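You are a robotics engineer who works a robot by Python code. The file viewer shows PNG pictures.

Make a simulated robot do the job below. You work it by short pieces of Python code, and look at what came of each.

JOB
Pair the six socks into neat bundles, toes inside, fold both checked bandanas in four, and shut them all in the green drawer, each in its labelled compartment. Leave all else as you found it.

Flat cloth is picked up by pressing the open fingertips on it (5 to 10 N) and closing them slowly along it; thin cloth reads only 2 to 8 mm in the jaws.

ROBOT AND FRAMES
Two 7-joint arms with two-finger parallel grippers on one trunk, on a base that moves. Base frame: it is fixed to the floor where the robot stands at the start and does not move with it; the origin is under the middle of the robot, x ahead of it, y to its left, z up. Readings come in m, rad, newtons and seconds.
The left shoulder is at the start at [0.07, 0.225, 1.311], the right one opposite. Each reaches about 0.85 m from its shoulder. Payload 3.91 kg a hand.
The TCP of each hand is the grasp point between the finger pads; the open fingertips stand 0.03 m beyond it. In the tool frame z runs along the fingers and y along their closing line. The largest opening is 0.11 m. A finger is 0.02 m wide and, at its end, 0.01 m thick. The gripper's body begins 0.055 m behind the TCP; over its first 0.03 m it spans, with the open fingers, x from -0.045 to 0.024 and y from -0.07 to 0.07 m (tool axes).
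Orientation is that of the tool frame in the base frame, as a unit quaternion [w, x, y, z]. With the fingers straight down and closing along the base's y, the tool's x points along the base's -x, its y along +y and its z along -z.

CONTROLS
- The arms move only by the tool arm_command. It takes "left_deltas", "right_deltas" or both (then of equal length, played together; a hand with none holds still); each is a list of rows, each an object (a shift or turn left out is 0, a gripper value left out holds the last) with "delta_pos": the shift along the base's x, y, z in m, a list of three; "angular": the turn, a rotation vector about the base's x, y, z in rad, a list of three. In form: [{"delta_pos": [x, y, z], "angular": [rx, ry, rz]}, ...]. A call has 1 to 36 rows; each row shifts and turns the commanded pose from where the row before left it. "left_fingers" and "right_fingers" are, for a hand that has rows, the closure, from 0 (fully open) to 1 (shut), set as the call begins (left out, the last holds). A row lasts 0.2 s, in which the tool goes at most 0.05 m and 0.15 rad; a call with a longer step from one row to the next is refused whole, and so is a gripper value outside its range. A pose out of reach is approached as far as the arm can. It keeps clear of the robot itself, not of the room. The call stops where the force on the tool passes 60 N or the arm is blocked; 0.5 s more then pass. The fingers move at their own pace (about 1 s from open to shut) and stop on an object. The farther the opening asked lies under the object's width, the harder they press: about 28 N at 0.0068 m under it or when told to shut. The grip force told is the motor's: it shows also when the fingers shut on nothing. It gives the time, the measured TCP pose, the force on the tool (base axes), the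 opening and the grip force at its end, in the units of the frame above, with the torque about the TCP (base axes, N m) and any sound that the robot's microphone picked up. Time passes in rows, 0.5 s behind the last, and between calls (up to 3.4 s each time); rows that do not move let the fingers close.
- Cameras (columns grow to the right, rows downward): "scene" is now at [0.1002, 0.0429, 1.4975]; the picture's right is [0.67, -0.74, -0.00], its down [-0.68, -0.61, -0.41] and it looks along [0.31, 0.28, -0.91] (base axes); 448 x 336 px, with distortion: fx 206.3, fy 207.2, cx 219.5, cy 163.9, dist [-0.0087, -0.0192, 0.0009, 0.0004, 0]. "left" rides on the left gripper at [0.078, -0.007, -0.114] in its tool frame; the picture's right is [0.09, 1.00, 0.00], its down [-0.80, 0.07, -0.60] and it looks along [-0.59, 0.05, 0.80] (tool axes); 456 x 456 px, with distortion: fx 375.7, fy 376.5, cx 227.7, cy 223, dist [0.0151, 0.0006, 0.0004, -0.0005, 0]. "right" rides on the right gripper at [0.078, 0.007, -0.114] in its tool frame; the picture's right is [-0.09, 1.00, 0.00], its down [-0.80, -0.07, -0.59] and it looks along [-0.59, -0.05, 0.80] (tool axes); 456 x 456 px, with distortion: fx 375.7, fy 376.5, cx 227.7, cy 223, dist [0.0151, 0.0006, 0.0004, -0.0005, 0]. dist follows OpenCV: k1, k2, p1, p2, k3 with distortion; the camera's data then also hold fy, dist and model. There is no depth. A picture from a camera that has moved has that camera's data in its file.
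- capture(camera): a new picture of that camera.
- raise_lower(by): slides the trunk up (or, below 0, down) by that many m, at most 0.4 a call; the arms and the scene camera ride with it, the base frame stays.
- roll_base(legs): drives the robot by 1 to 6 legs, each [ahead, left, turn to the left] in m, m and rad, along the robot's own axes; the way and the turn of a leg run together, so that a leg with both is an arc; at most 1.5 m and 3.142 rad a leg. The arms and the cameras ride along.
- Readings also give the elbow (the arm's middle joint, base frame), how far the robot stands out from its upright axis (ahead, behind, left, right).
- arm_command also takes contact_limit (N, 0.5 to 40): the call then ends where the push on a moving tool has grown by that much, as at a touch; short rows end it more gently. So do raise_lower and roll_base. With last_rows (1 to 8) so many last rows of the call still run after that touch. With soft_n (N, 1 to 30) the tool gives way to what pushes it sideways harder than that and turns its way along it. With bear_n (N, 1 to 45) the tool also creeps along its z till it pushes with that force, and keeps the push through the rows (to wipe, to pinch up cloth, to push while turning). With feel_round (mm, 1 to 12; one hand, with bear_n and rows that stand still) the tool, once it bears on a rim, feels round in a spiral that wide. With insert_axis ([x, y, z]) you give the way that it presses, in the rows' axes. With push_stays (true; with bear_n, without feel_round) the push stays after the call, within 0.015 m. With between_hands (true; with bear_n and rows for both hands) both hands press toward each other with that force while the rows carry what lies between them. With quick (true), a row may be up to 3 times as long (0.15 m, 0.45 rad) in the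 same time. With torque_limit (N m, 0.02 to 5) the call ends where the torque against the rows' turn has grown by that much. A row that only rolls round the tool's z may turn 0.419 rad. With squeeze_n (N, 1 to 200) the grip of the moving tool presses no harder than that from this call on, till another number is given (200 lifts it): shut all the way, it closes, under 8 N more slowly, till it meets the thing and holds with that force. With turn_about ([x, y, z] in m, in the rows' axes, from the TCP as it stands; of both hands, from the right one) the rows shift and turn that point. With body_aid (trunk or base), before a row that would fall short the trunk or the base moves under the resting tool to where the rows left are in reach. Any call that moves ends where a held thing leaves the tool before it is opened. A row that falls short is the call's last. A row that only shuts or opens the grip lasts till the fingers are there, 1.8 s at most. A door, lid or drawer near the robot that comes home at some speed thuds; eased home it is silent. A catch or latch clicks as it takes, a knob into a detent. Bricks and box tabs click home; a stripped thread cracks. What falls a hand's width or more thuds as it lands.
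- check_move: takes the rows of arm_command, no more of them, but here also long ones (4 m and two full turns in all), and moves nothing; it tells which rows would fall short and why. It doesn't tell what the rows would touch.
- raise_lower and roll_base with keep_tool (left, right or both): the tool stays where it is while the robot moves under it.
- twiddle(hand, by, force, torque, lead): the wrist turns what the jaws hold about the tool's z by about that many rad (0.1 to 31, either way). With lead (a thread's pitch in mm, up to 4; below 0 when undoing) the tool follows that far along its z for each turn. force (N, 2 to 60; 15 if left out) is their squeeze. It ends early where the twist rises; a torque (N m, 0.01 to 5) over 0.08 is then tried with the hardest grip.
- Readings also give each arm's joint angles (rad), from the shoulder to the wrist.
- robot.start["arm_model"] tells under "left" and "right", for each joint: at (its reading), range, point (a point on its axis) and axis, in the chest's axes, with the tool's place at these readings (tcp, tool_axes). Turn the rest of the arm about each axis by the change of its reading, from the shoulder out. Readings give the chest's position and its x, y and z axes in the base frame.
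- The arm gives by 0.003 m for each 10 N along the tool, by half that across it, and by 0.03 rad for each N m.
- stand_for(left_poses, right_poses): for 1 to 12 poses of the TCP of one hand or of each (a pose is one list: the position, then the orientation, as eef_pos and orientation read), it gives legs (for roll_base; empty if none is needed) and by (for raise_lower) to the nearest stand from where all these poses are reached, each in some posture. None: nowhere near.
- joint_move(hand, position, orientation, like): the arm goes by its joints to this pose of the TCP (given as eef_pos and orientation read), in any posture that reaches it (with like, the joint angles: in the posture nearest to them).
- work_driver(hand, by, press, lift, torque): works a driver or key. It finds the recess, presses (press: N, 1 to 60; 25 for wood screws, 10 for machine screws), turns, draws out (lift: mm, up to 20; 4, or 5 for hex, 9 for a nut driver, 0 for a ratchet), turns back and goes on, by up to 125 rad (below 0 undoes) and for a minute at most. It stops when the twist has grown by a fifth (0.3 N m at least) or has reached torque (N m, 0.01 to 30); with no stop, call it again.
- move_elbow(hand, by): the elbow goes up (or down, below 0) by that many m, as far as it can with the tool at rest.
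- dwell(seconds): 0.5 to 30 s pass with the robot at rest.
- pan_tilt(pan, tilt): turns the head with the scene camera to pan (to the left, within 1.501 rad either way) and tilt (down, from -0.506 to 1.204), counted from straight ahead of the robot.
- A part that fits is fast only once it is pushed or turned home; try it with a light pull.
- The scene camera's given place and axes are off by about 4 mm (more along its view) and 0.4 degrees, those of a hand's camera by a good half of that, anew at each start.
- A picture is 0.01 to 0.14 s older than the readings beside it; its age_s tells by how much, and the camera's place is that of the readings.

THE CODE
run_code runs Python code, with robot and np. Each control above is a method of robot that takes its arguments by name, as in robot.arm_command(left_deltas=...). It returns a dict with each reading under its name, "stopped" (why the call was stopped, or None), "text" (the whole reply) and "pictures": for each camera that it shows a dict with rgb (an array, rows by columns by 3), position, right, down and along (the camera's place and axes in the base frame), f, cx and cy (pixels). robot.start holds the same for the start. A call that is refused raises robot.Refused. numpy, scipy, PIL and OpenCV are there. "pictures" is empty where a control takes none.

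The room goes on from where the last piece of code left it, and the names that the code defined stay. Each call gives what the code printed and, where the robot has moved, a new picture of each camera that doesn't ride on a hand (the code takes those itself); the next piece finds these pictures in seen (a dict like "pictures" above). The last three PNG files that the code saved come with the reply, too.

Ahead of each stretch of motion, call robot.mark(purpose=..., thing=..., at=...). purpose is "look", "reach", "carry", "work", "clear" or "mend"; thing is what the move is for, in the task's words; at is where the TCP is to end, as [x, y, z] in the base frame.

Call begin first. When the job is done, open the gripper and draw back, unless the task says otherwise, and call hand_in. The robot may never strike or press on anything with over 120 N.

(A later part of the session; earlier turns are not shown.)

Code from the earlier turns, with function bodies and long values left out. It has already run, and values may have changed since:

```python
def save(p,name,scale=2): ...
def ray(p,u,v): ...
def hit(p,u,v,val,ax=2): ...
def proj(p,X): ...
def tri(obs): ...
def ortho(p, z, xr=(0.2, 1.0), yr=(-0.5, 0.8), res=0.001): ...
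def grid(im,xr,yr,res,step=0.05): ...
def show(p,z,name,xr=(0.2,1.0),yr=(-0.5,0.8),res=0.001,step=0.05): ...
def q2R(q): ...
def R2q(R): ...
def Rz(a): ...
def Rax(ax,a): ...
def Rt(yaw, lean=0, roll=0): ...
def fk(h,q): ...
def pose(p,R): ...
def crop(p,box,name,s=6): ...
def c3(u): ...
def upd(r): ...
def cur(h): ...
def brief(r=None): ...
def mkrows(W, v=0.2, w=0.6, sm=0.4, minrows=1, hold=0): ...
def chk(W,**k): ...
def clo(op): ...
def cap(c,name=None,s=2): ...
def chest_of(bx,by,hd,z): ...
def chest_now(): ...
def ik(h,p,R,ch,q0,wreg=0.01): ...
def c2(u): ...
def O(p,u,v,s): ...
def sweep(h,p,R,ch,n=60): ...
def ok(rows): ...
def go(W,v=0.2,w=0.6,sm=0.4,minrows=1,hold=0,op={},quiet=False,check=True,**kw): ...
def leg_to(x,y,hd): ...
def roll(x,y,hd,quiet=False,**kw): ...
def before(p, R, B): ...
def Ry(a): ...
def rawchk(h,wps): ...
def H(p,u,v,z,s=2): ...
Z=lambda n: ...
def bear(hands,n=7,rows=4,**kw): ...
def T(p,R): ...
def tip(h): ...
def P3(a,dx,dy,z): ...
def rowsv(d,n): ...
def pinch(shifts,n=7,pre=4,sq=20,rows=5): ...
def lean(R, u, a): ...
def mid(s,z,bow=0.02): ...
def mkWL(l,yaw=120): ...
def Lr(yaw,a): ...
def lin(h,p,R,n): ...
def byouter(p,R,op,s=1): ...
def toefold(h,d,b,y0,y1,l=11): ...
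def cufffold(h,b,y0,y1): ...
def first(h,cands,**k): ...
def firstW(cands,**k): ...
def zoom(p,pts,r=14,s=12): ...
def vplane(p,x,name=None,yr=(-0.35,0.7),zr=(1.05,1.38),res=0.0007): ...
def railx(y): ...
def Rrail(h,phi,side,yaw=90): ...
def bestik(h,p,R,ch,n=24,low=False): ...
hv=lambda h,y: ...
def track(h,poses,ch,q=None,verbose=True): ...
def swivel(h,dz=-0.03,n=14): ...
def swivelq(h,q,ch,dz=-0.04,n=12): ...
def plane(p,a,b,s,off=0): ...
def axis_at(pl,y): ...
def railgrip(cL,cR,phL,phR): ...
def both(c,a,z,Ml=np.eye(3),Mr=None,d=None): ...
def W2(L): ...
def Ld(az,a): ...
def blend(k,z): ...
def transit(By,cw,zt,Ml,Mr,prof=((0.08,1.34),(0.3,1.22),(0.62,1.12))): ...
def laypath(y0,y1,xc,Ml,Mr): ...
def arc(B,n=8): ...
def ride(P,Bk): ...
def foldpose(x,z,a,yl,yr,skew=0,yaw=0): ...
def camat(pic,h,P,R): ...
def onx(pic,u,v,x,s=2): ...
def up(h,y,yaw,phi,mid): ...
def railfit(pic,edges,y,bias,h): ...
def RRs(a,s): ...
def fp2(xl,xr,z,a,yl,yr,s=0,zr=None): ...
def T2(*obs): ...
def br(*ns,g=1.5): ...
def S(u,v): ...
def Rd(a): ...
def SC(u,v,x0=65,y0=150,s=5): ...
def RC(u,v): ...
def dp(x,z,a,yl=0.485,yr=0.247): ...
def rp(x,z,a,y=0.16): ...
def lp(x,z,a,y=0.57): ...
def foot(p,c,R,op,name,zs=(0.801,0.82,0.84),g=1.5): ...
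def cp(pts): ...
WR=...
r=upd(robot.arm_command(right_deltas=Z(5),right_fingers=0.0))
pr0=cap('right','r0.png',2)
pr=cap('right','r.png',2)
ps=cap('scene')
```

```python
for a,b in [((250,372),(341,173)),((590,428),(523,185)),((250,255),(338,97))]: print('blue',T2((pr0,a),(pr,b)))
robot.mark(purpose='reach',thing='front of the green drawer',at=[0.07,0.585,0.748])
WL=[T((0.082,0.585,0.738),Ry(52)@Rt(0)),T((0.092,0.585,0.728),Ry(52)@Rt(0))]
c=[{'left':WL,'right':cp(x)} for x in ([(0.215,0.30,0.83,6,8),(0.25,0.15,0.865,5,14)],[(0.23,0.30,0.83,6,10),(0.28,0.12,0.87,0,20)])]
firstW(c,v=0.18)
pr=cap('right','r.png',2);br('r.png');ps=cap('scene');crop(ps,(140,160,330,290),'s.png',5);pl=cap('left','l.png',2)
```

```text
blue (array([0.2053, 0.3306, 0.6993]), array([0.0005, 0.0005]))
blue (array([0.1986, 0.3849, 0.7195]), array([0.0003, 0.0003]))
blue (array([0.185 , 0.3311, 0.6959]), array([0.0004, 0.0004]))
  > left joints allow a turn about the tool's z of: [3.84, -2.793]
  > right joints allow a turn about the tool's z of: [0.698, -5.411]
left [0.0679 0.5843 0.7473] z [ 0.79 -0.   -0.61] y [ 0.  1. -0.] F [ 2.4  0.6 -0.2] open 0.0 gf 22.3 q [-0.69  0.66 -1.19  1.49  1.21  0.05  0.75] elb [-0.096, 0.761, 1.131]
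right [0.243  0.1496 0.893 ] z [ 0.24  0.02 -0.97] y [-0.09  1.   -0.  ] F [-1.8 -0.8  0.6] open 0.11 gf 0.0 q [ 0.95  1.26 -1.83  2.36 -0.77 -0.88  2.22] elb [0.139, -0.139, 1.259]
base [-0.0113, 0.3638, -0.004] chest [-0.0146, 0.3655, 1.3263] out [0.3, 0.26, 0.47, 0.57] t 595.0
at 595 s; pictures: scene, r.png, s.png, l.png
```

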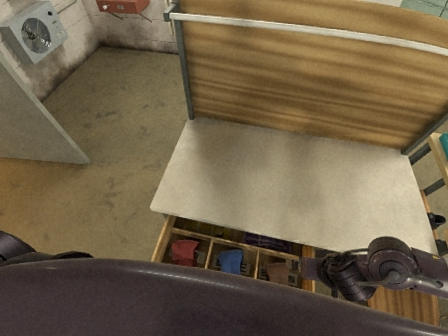

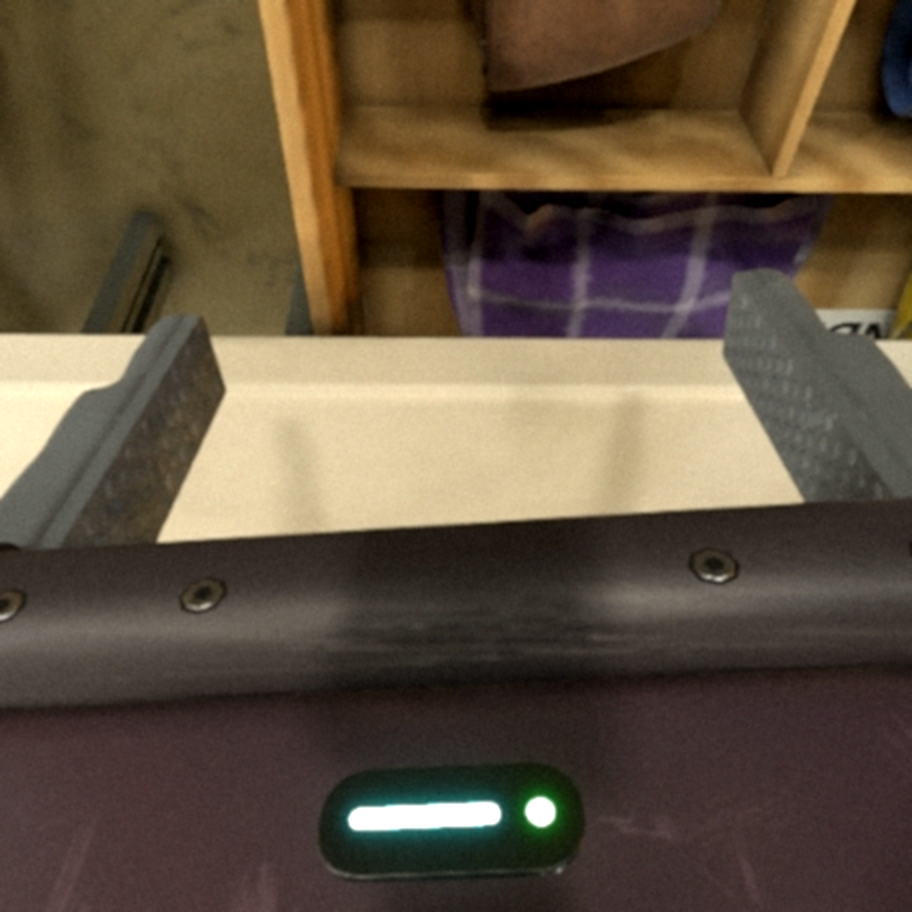

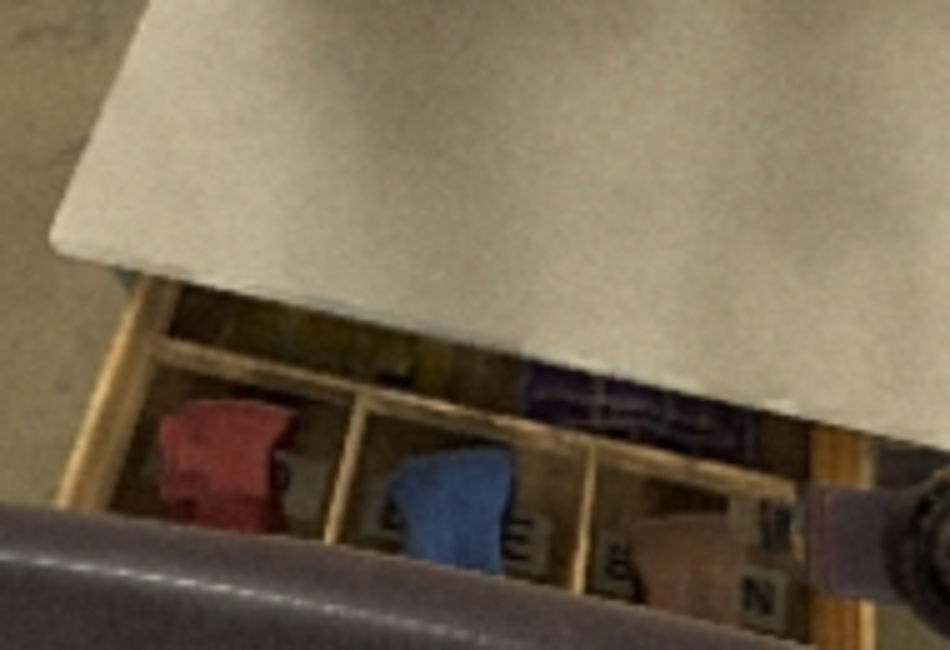

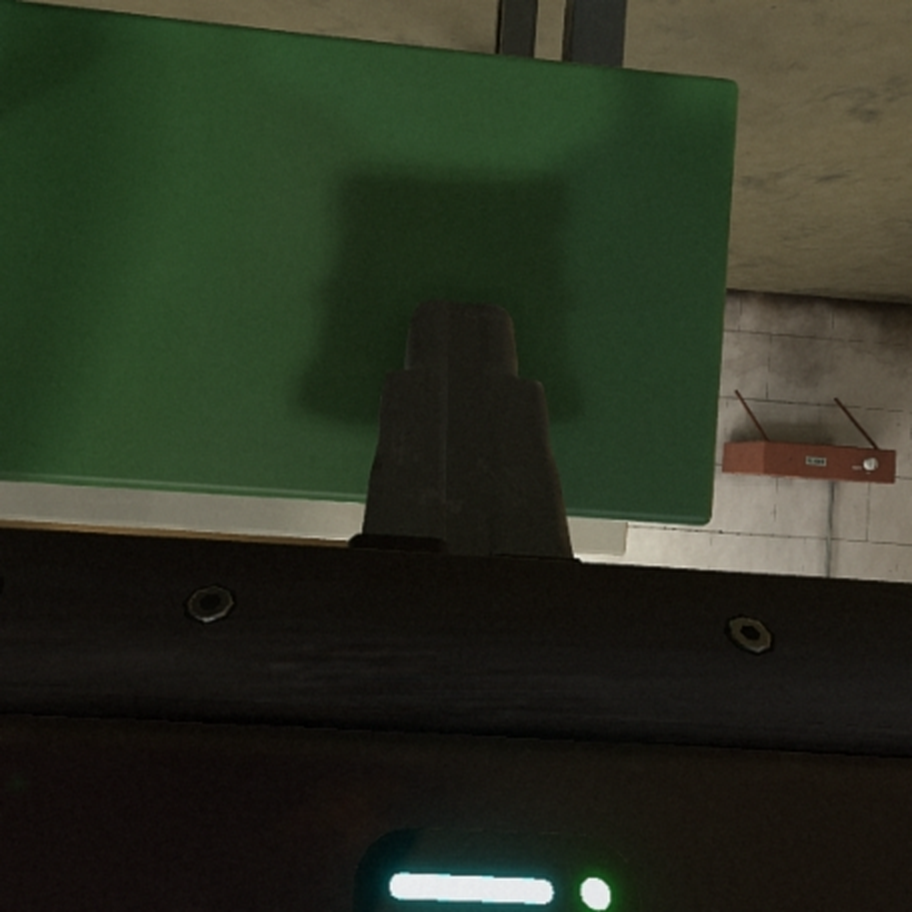

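```python
robot.mark(purpose='work',thing='green drawer, pushed shut',at=[0.31,0.582,0.747])
RP=Ry(52)@Rt(0)
go({'left':[T((0.112,0.585,0.728),RP),T((0.312,0.582,0.728),RP)]},v=[0.035,0.08],sm=0.6,hold=0)
print(tip('left'))
pl=cap('left','l.png',2)
```

```text
> left joints allow a turn about the tool's z of: [4.189, -3.142]
left [0.2792 0.5807 0.7458] z [ 0.78 -0.   -0.63] y [0.01 1.   0.01] F [-12.6  -1.    1.8] open 0.0 gf 21.5 q [-0.36  0.72 -1.02  1.64  0.82 -0.28  0.7 ] elb [-0.017, 0.777, 1.102]
right [0.242  0.1494 0.8932] z [ 0.24  0.02 -0.97] y [-0.09  1.   -0.  ] F [-1.7 -1.3  0.5] open 0.11 gf 0.0 q [ 0.96  1.26 -1.83  2.36 -0.77 -0.88  2.22] elb [0.139, -0.139, 1.259]
base [-0.0113, 0.3638, -0.004] chest [-0.0163, 0.3653, 1.3262] out [0.32, 0.26, 0.49, 0.57] t 599.1
[0.3026 0.5807 0.727 ]
at 599 s; pictures: scene, l.png
```

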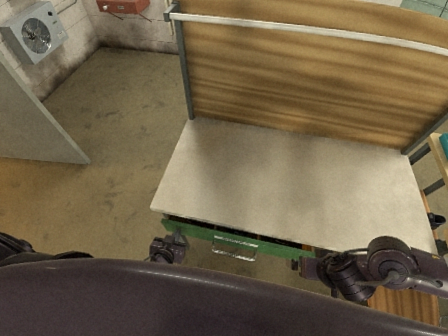

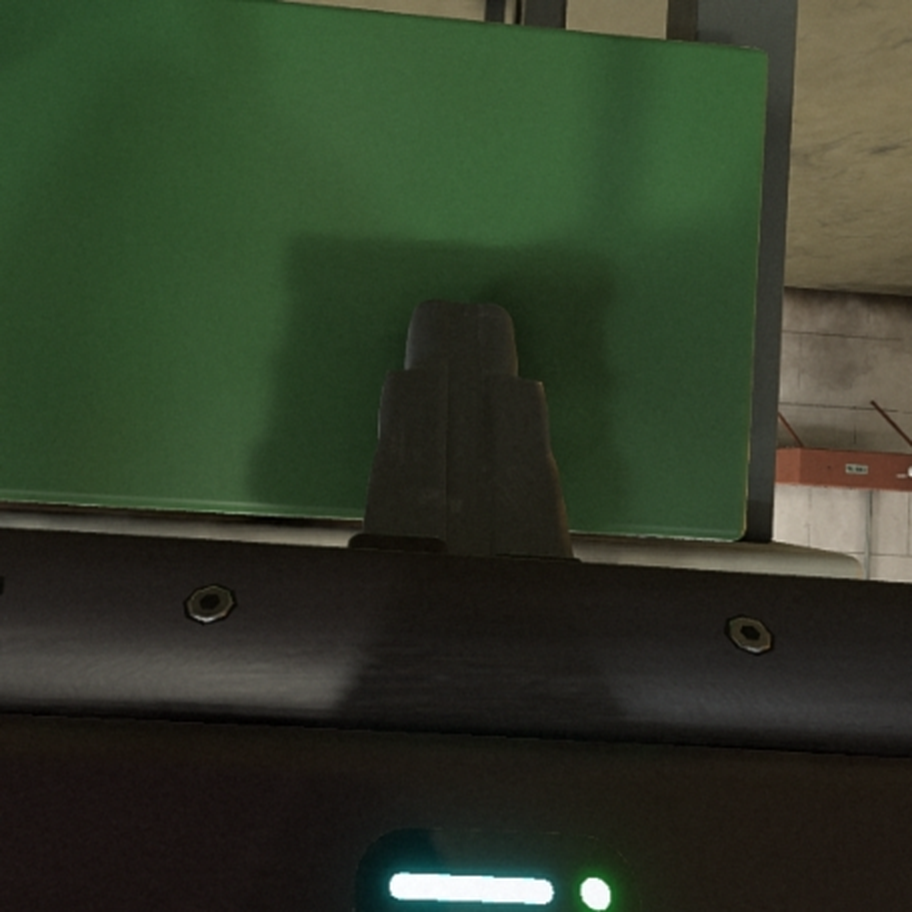

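```python
r=upd(robot.arm_command(left_deltas=[{'delta_pos':[0.003,-0.00004,0]}]*17,contact_limit=14));brief(r)
print(tip('left'))
pl=cap('left','l.png',2);ps=cap('scene');crop(ps,(140,180,330,290),'s.png',5)
```

```text
STOPPED: stopped in row 16 (left hand): the force on the tool changed by as much as was asked; the commanded pose now lies on the row's line, as far along as the tool got
  > left joints allow a turn about the tool's z of: [4.363, -3.142]
  > heard: thud
  > stopped in row 16 (left hand): the force on the tool changed by as much as was asked; the commanded pose now lies on the row's line, as far along as the tool got
left [0.3143 0.5806 0.7454] z [ 0.78 -0.   -0.63] y [0.01 1.   0.01] F [-3.6  0.3  1.6] open 0.0 gf 21.6 q [-0.29  0.71 -1.    1.62  0.75 -0.32  0.71] elb [-0.001, 0.775, 1.096]
right [0.2437 0.1495 0.8929] z [ 0.24  0.02 -0.97] y [-0.09  1.   -0.  ] F [-1.5 -2.   0.1] open 0.11 gf 0.1 q [ 0.95  1.26 -1.83  2.36 -0.77 -0.87  2.22] elb [0.14, -0.139, 1.259]
base [-0.0108, 0.3638, -0.004] chest [-0.0138, 0.3655, 1.3264] out [0.36, 0.26, 0.49, 0.57] t 602.8
[0.3376 0.5806 0.7266]
at 603 s; pictures: scene, l.png, s.png
```

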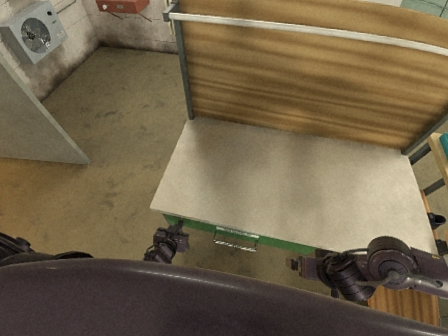

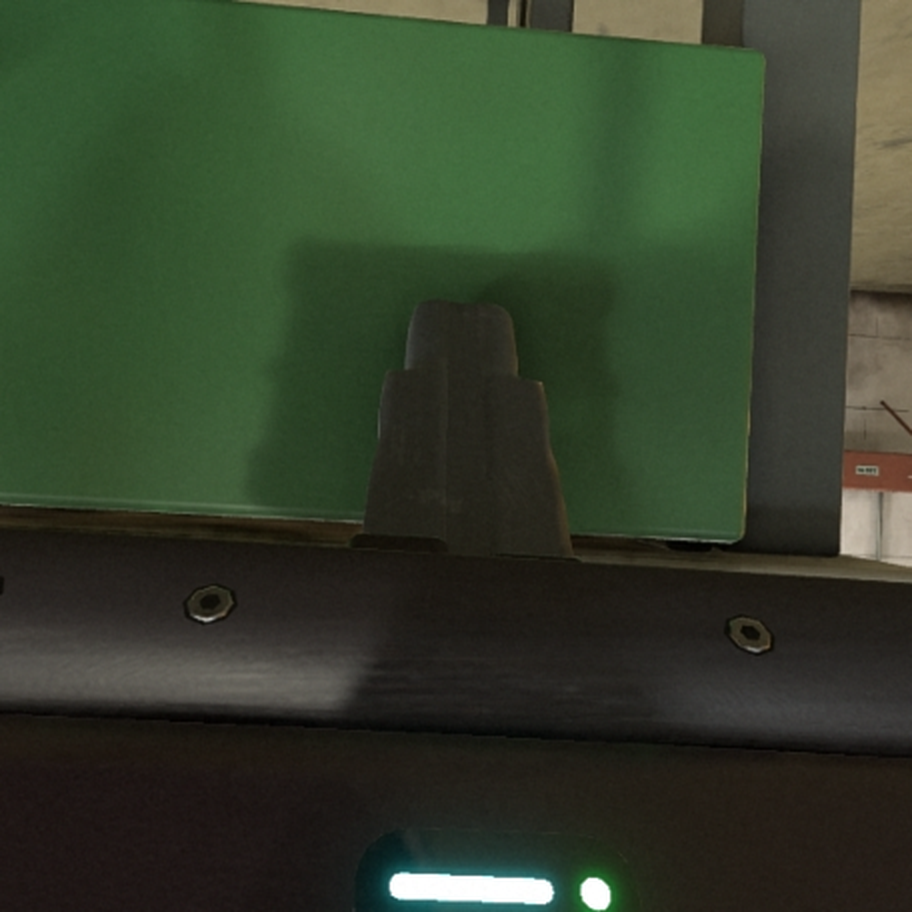

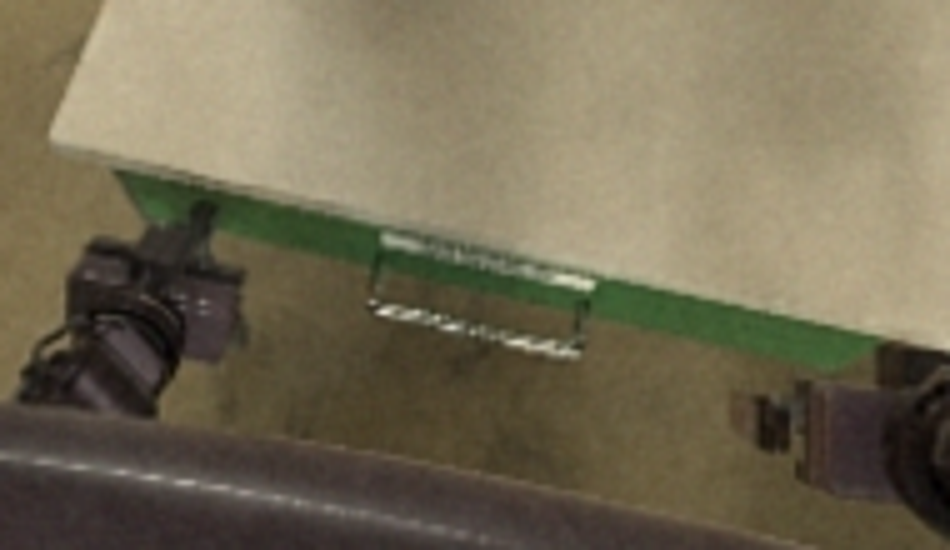

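```python
robot.mark(purpose='clear',thing='green drawer',at=[0.18,0.585,0.80])
go({'left':[T((0.30,0.581,0.735),RP),T((0.20,0.585,0.78),Ry(45)@Rt(0))]},v=[0.1,0.15],op={'left':0.11})
ps=cap('scene','s.png',2);pl=cap('left','l.png',2)
show(ps,0.6955,'o.png',xr=(0.22,0.42),yr=(0.2,0.5),res=0.0004,step=0.02)
print([hit(ps,140+u/5,180+v/5,0.6955).round(3) for u,v in [(378,311),(578,352)]])
```

```text
> left joints allow a turn about the tool's z of: [3.665, -3.142]
left [0.1813 0.587  0.801 ] z [ 0.72  0.01 -0.69] y [-0.01  1.   -0.  ] F [ 3.4 -0.2 -1.4] open 0.11 gf 0.0 q [-0.59  0.9  -1.09  1.93  1.03 -0.31  0.61] elb [-0.049, 0.814, 1.154]
right [0.2435 0.1497 0.8928] z [ 0.24  0.02 -0.97] y [-0.09  1.   -0.  ] F [-0.6 -1.7  0.1] open 0.11 gf 0.1 q [ 0.96  1.26 -1.83  2.36 -0.77 -0.87  2.22] elb [0.139, -0.14, 1.259]
base [-0.0113, 0.3637, -0.004] chest [-0.0139, 0.3657, 1.3256] out [0.3, 0.26, 0.52, 0.57] t 605.5
[array([0.294, 0.433, 0.696]), array([0.295, 0.279, 0.696])]
at 606 s; pictures: scene, s.png, l.png, o.png
```

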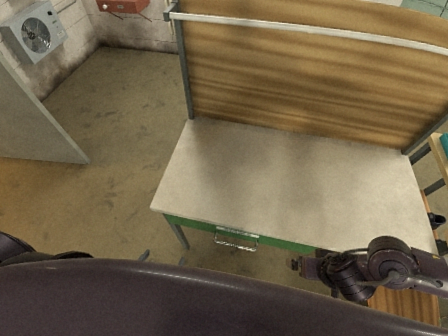

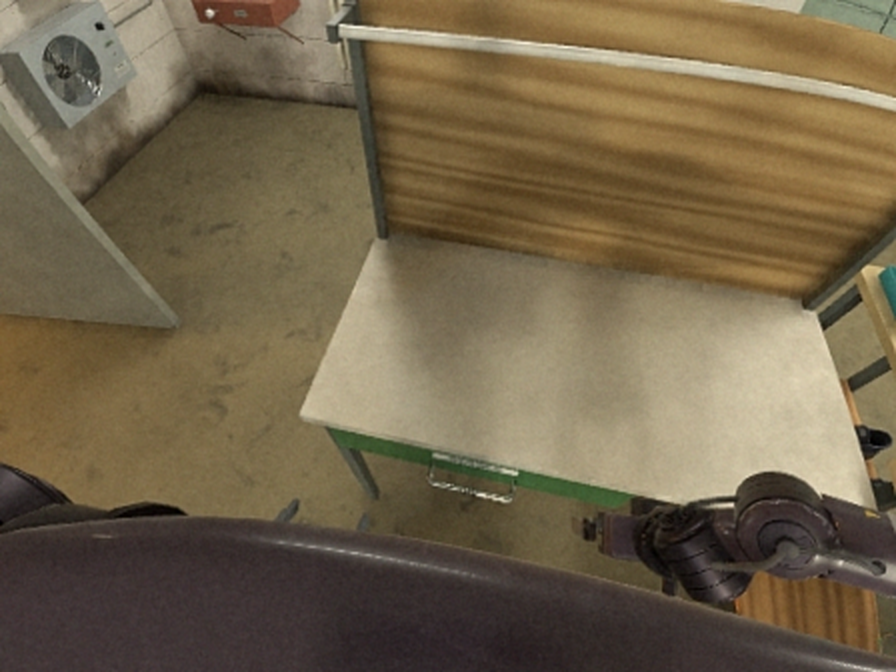

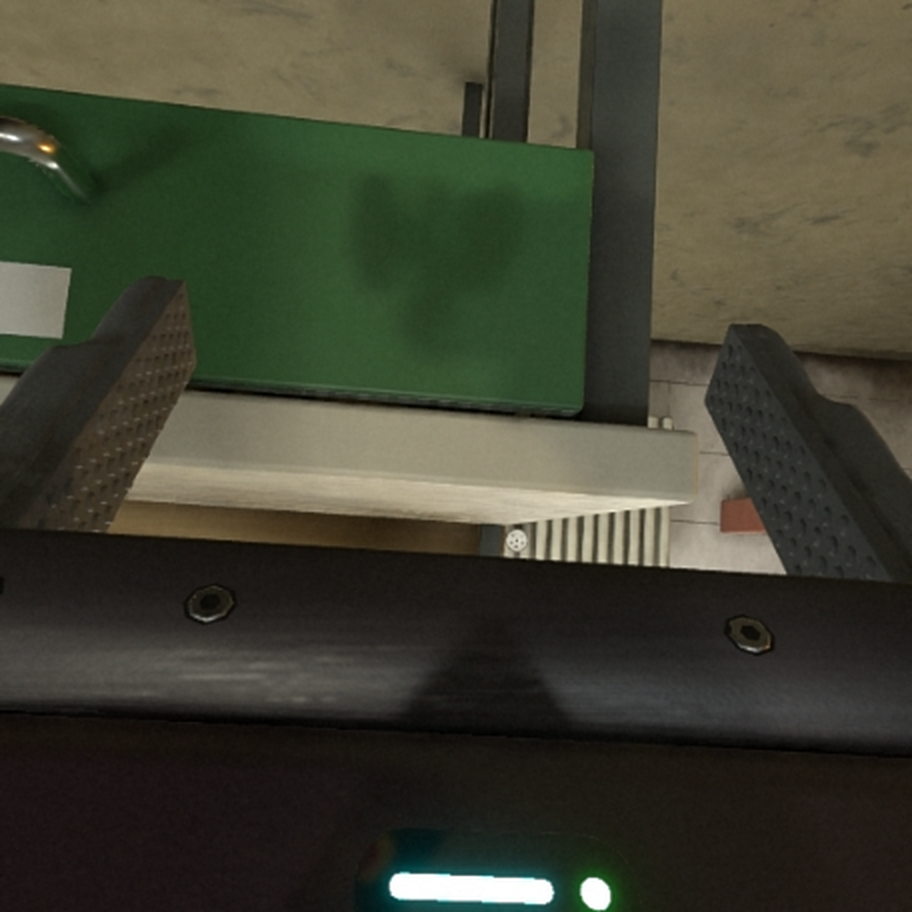

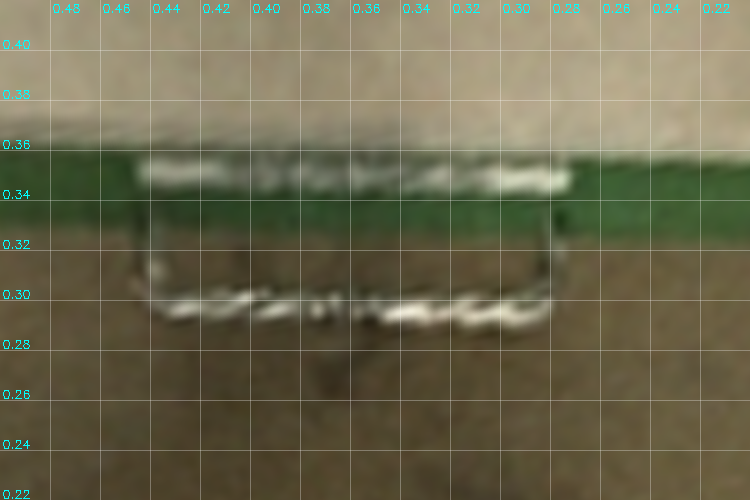

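Request:
hand_in()

```text
Handed in.
```

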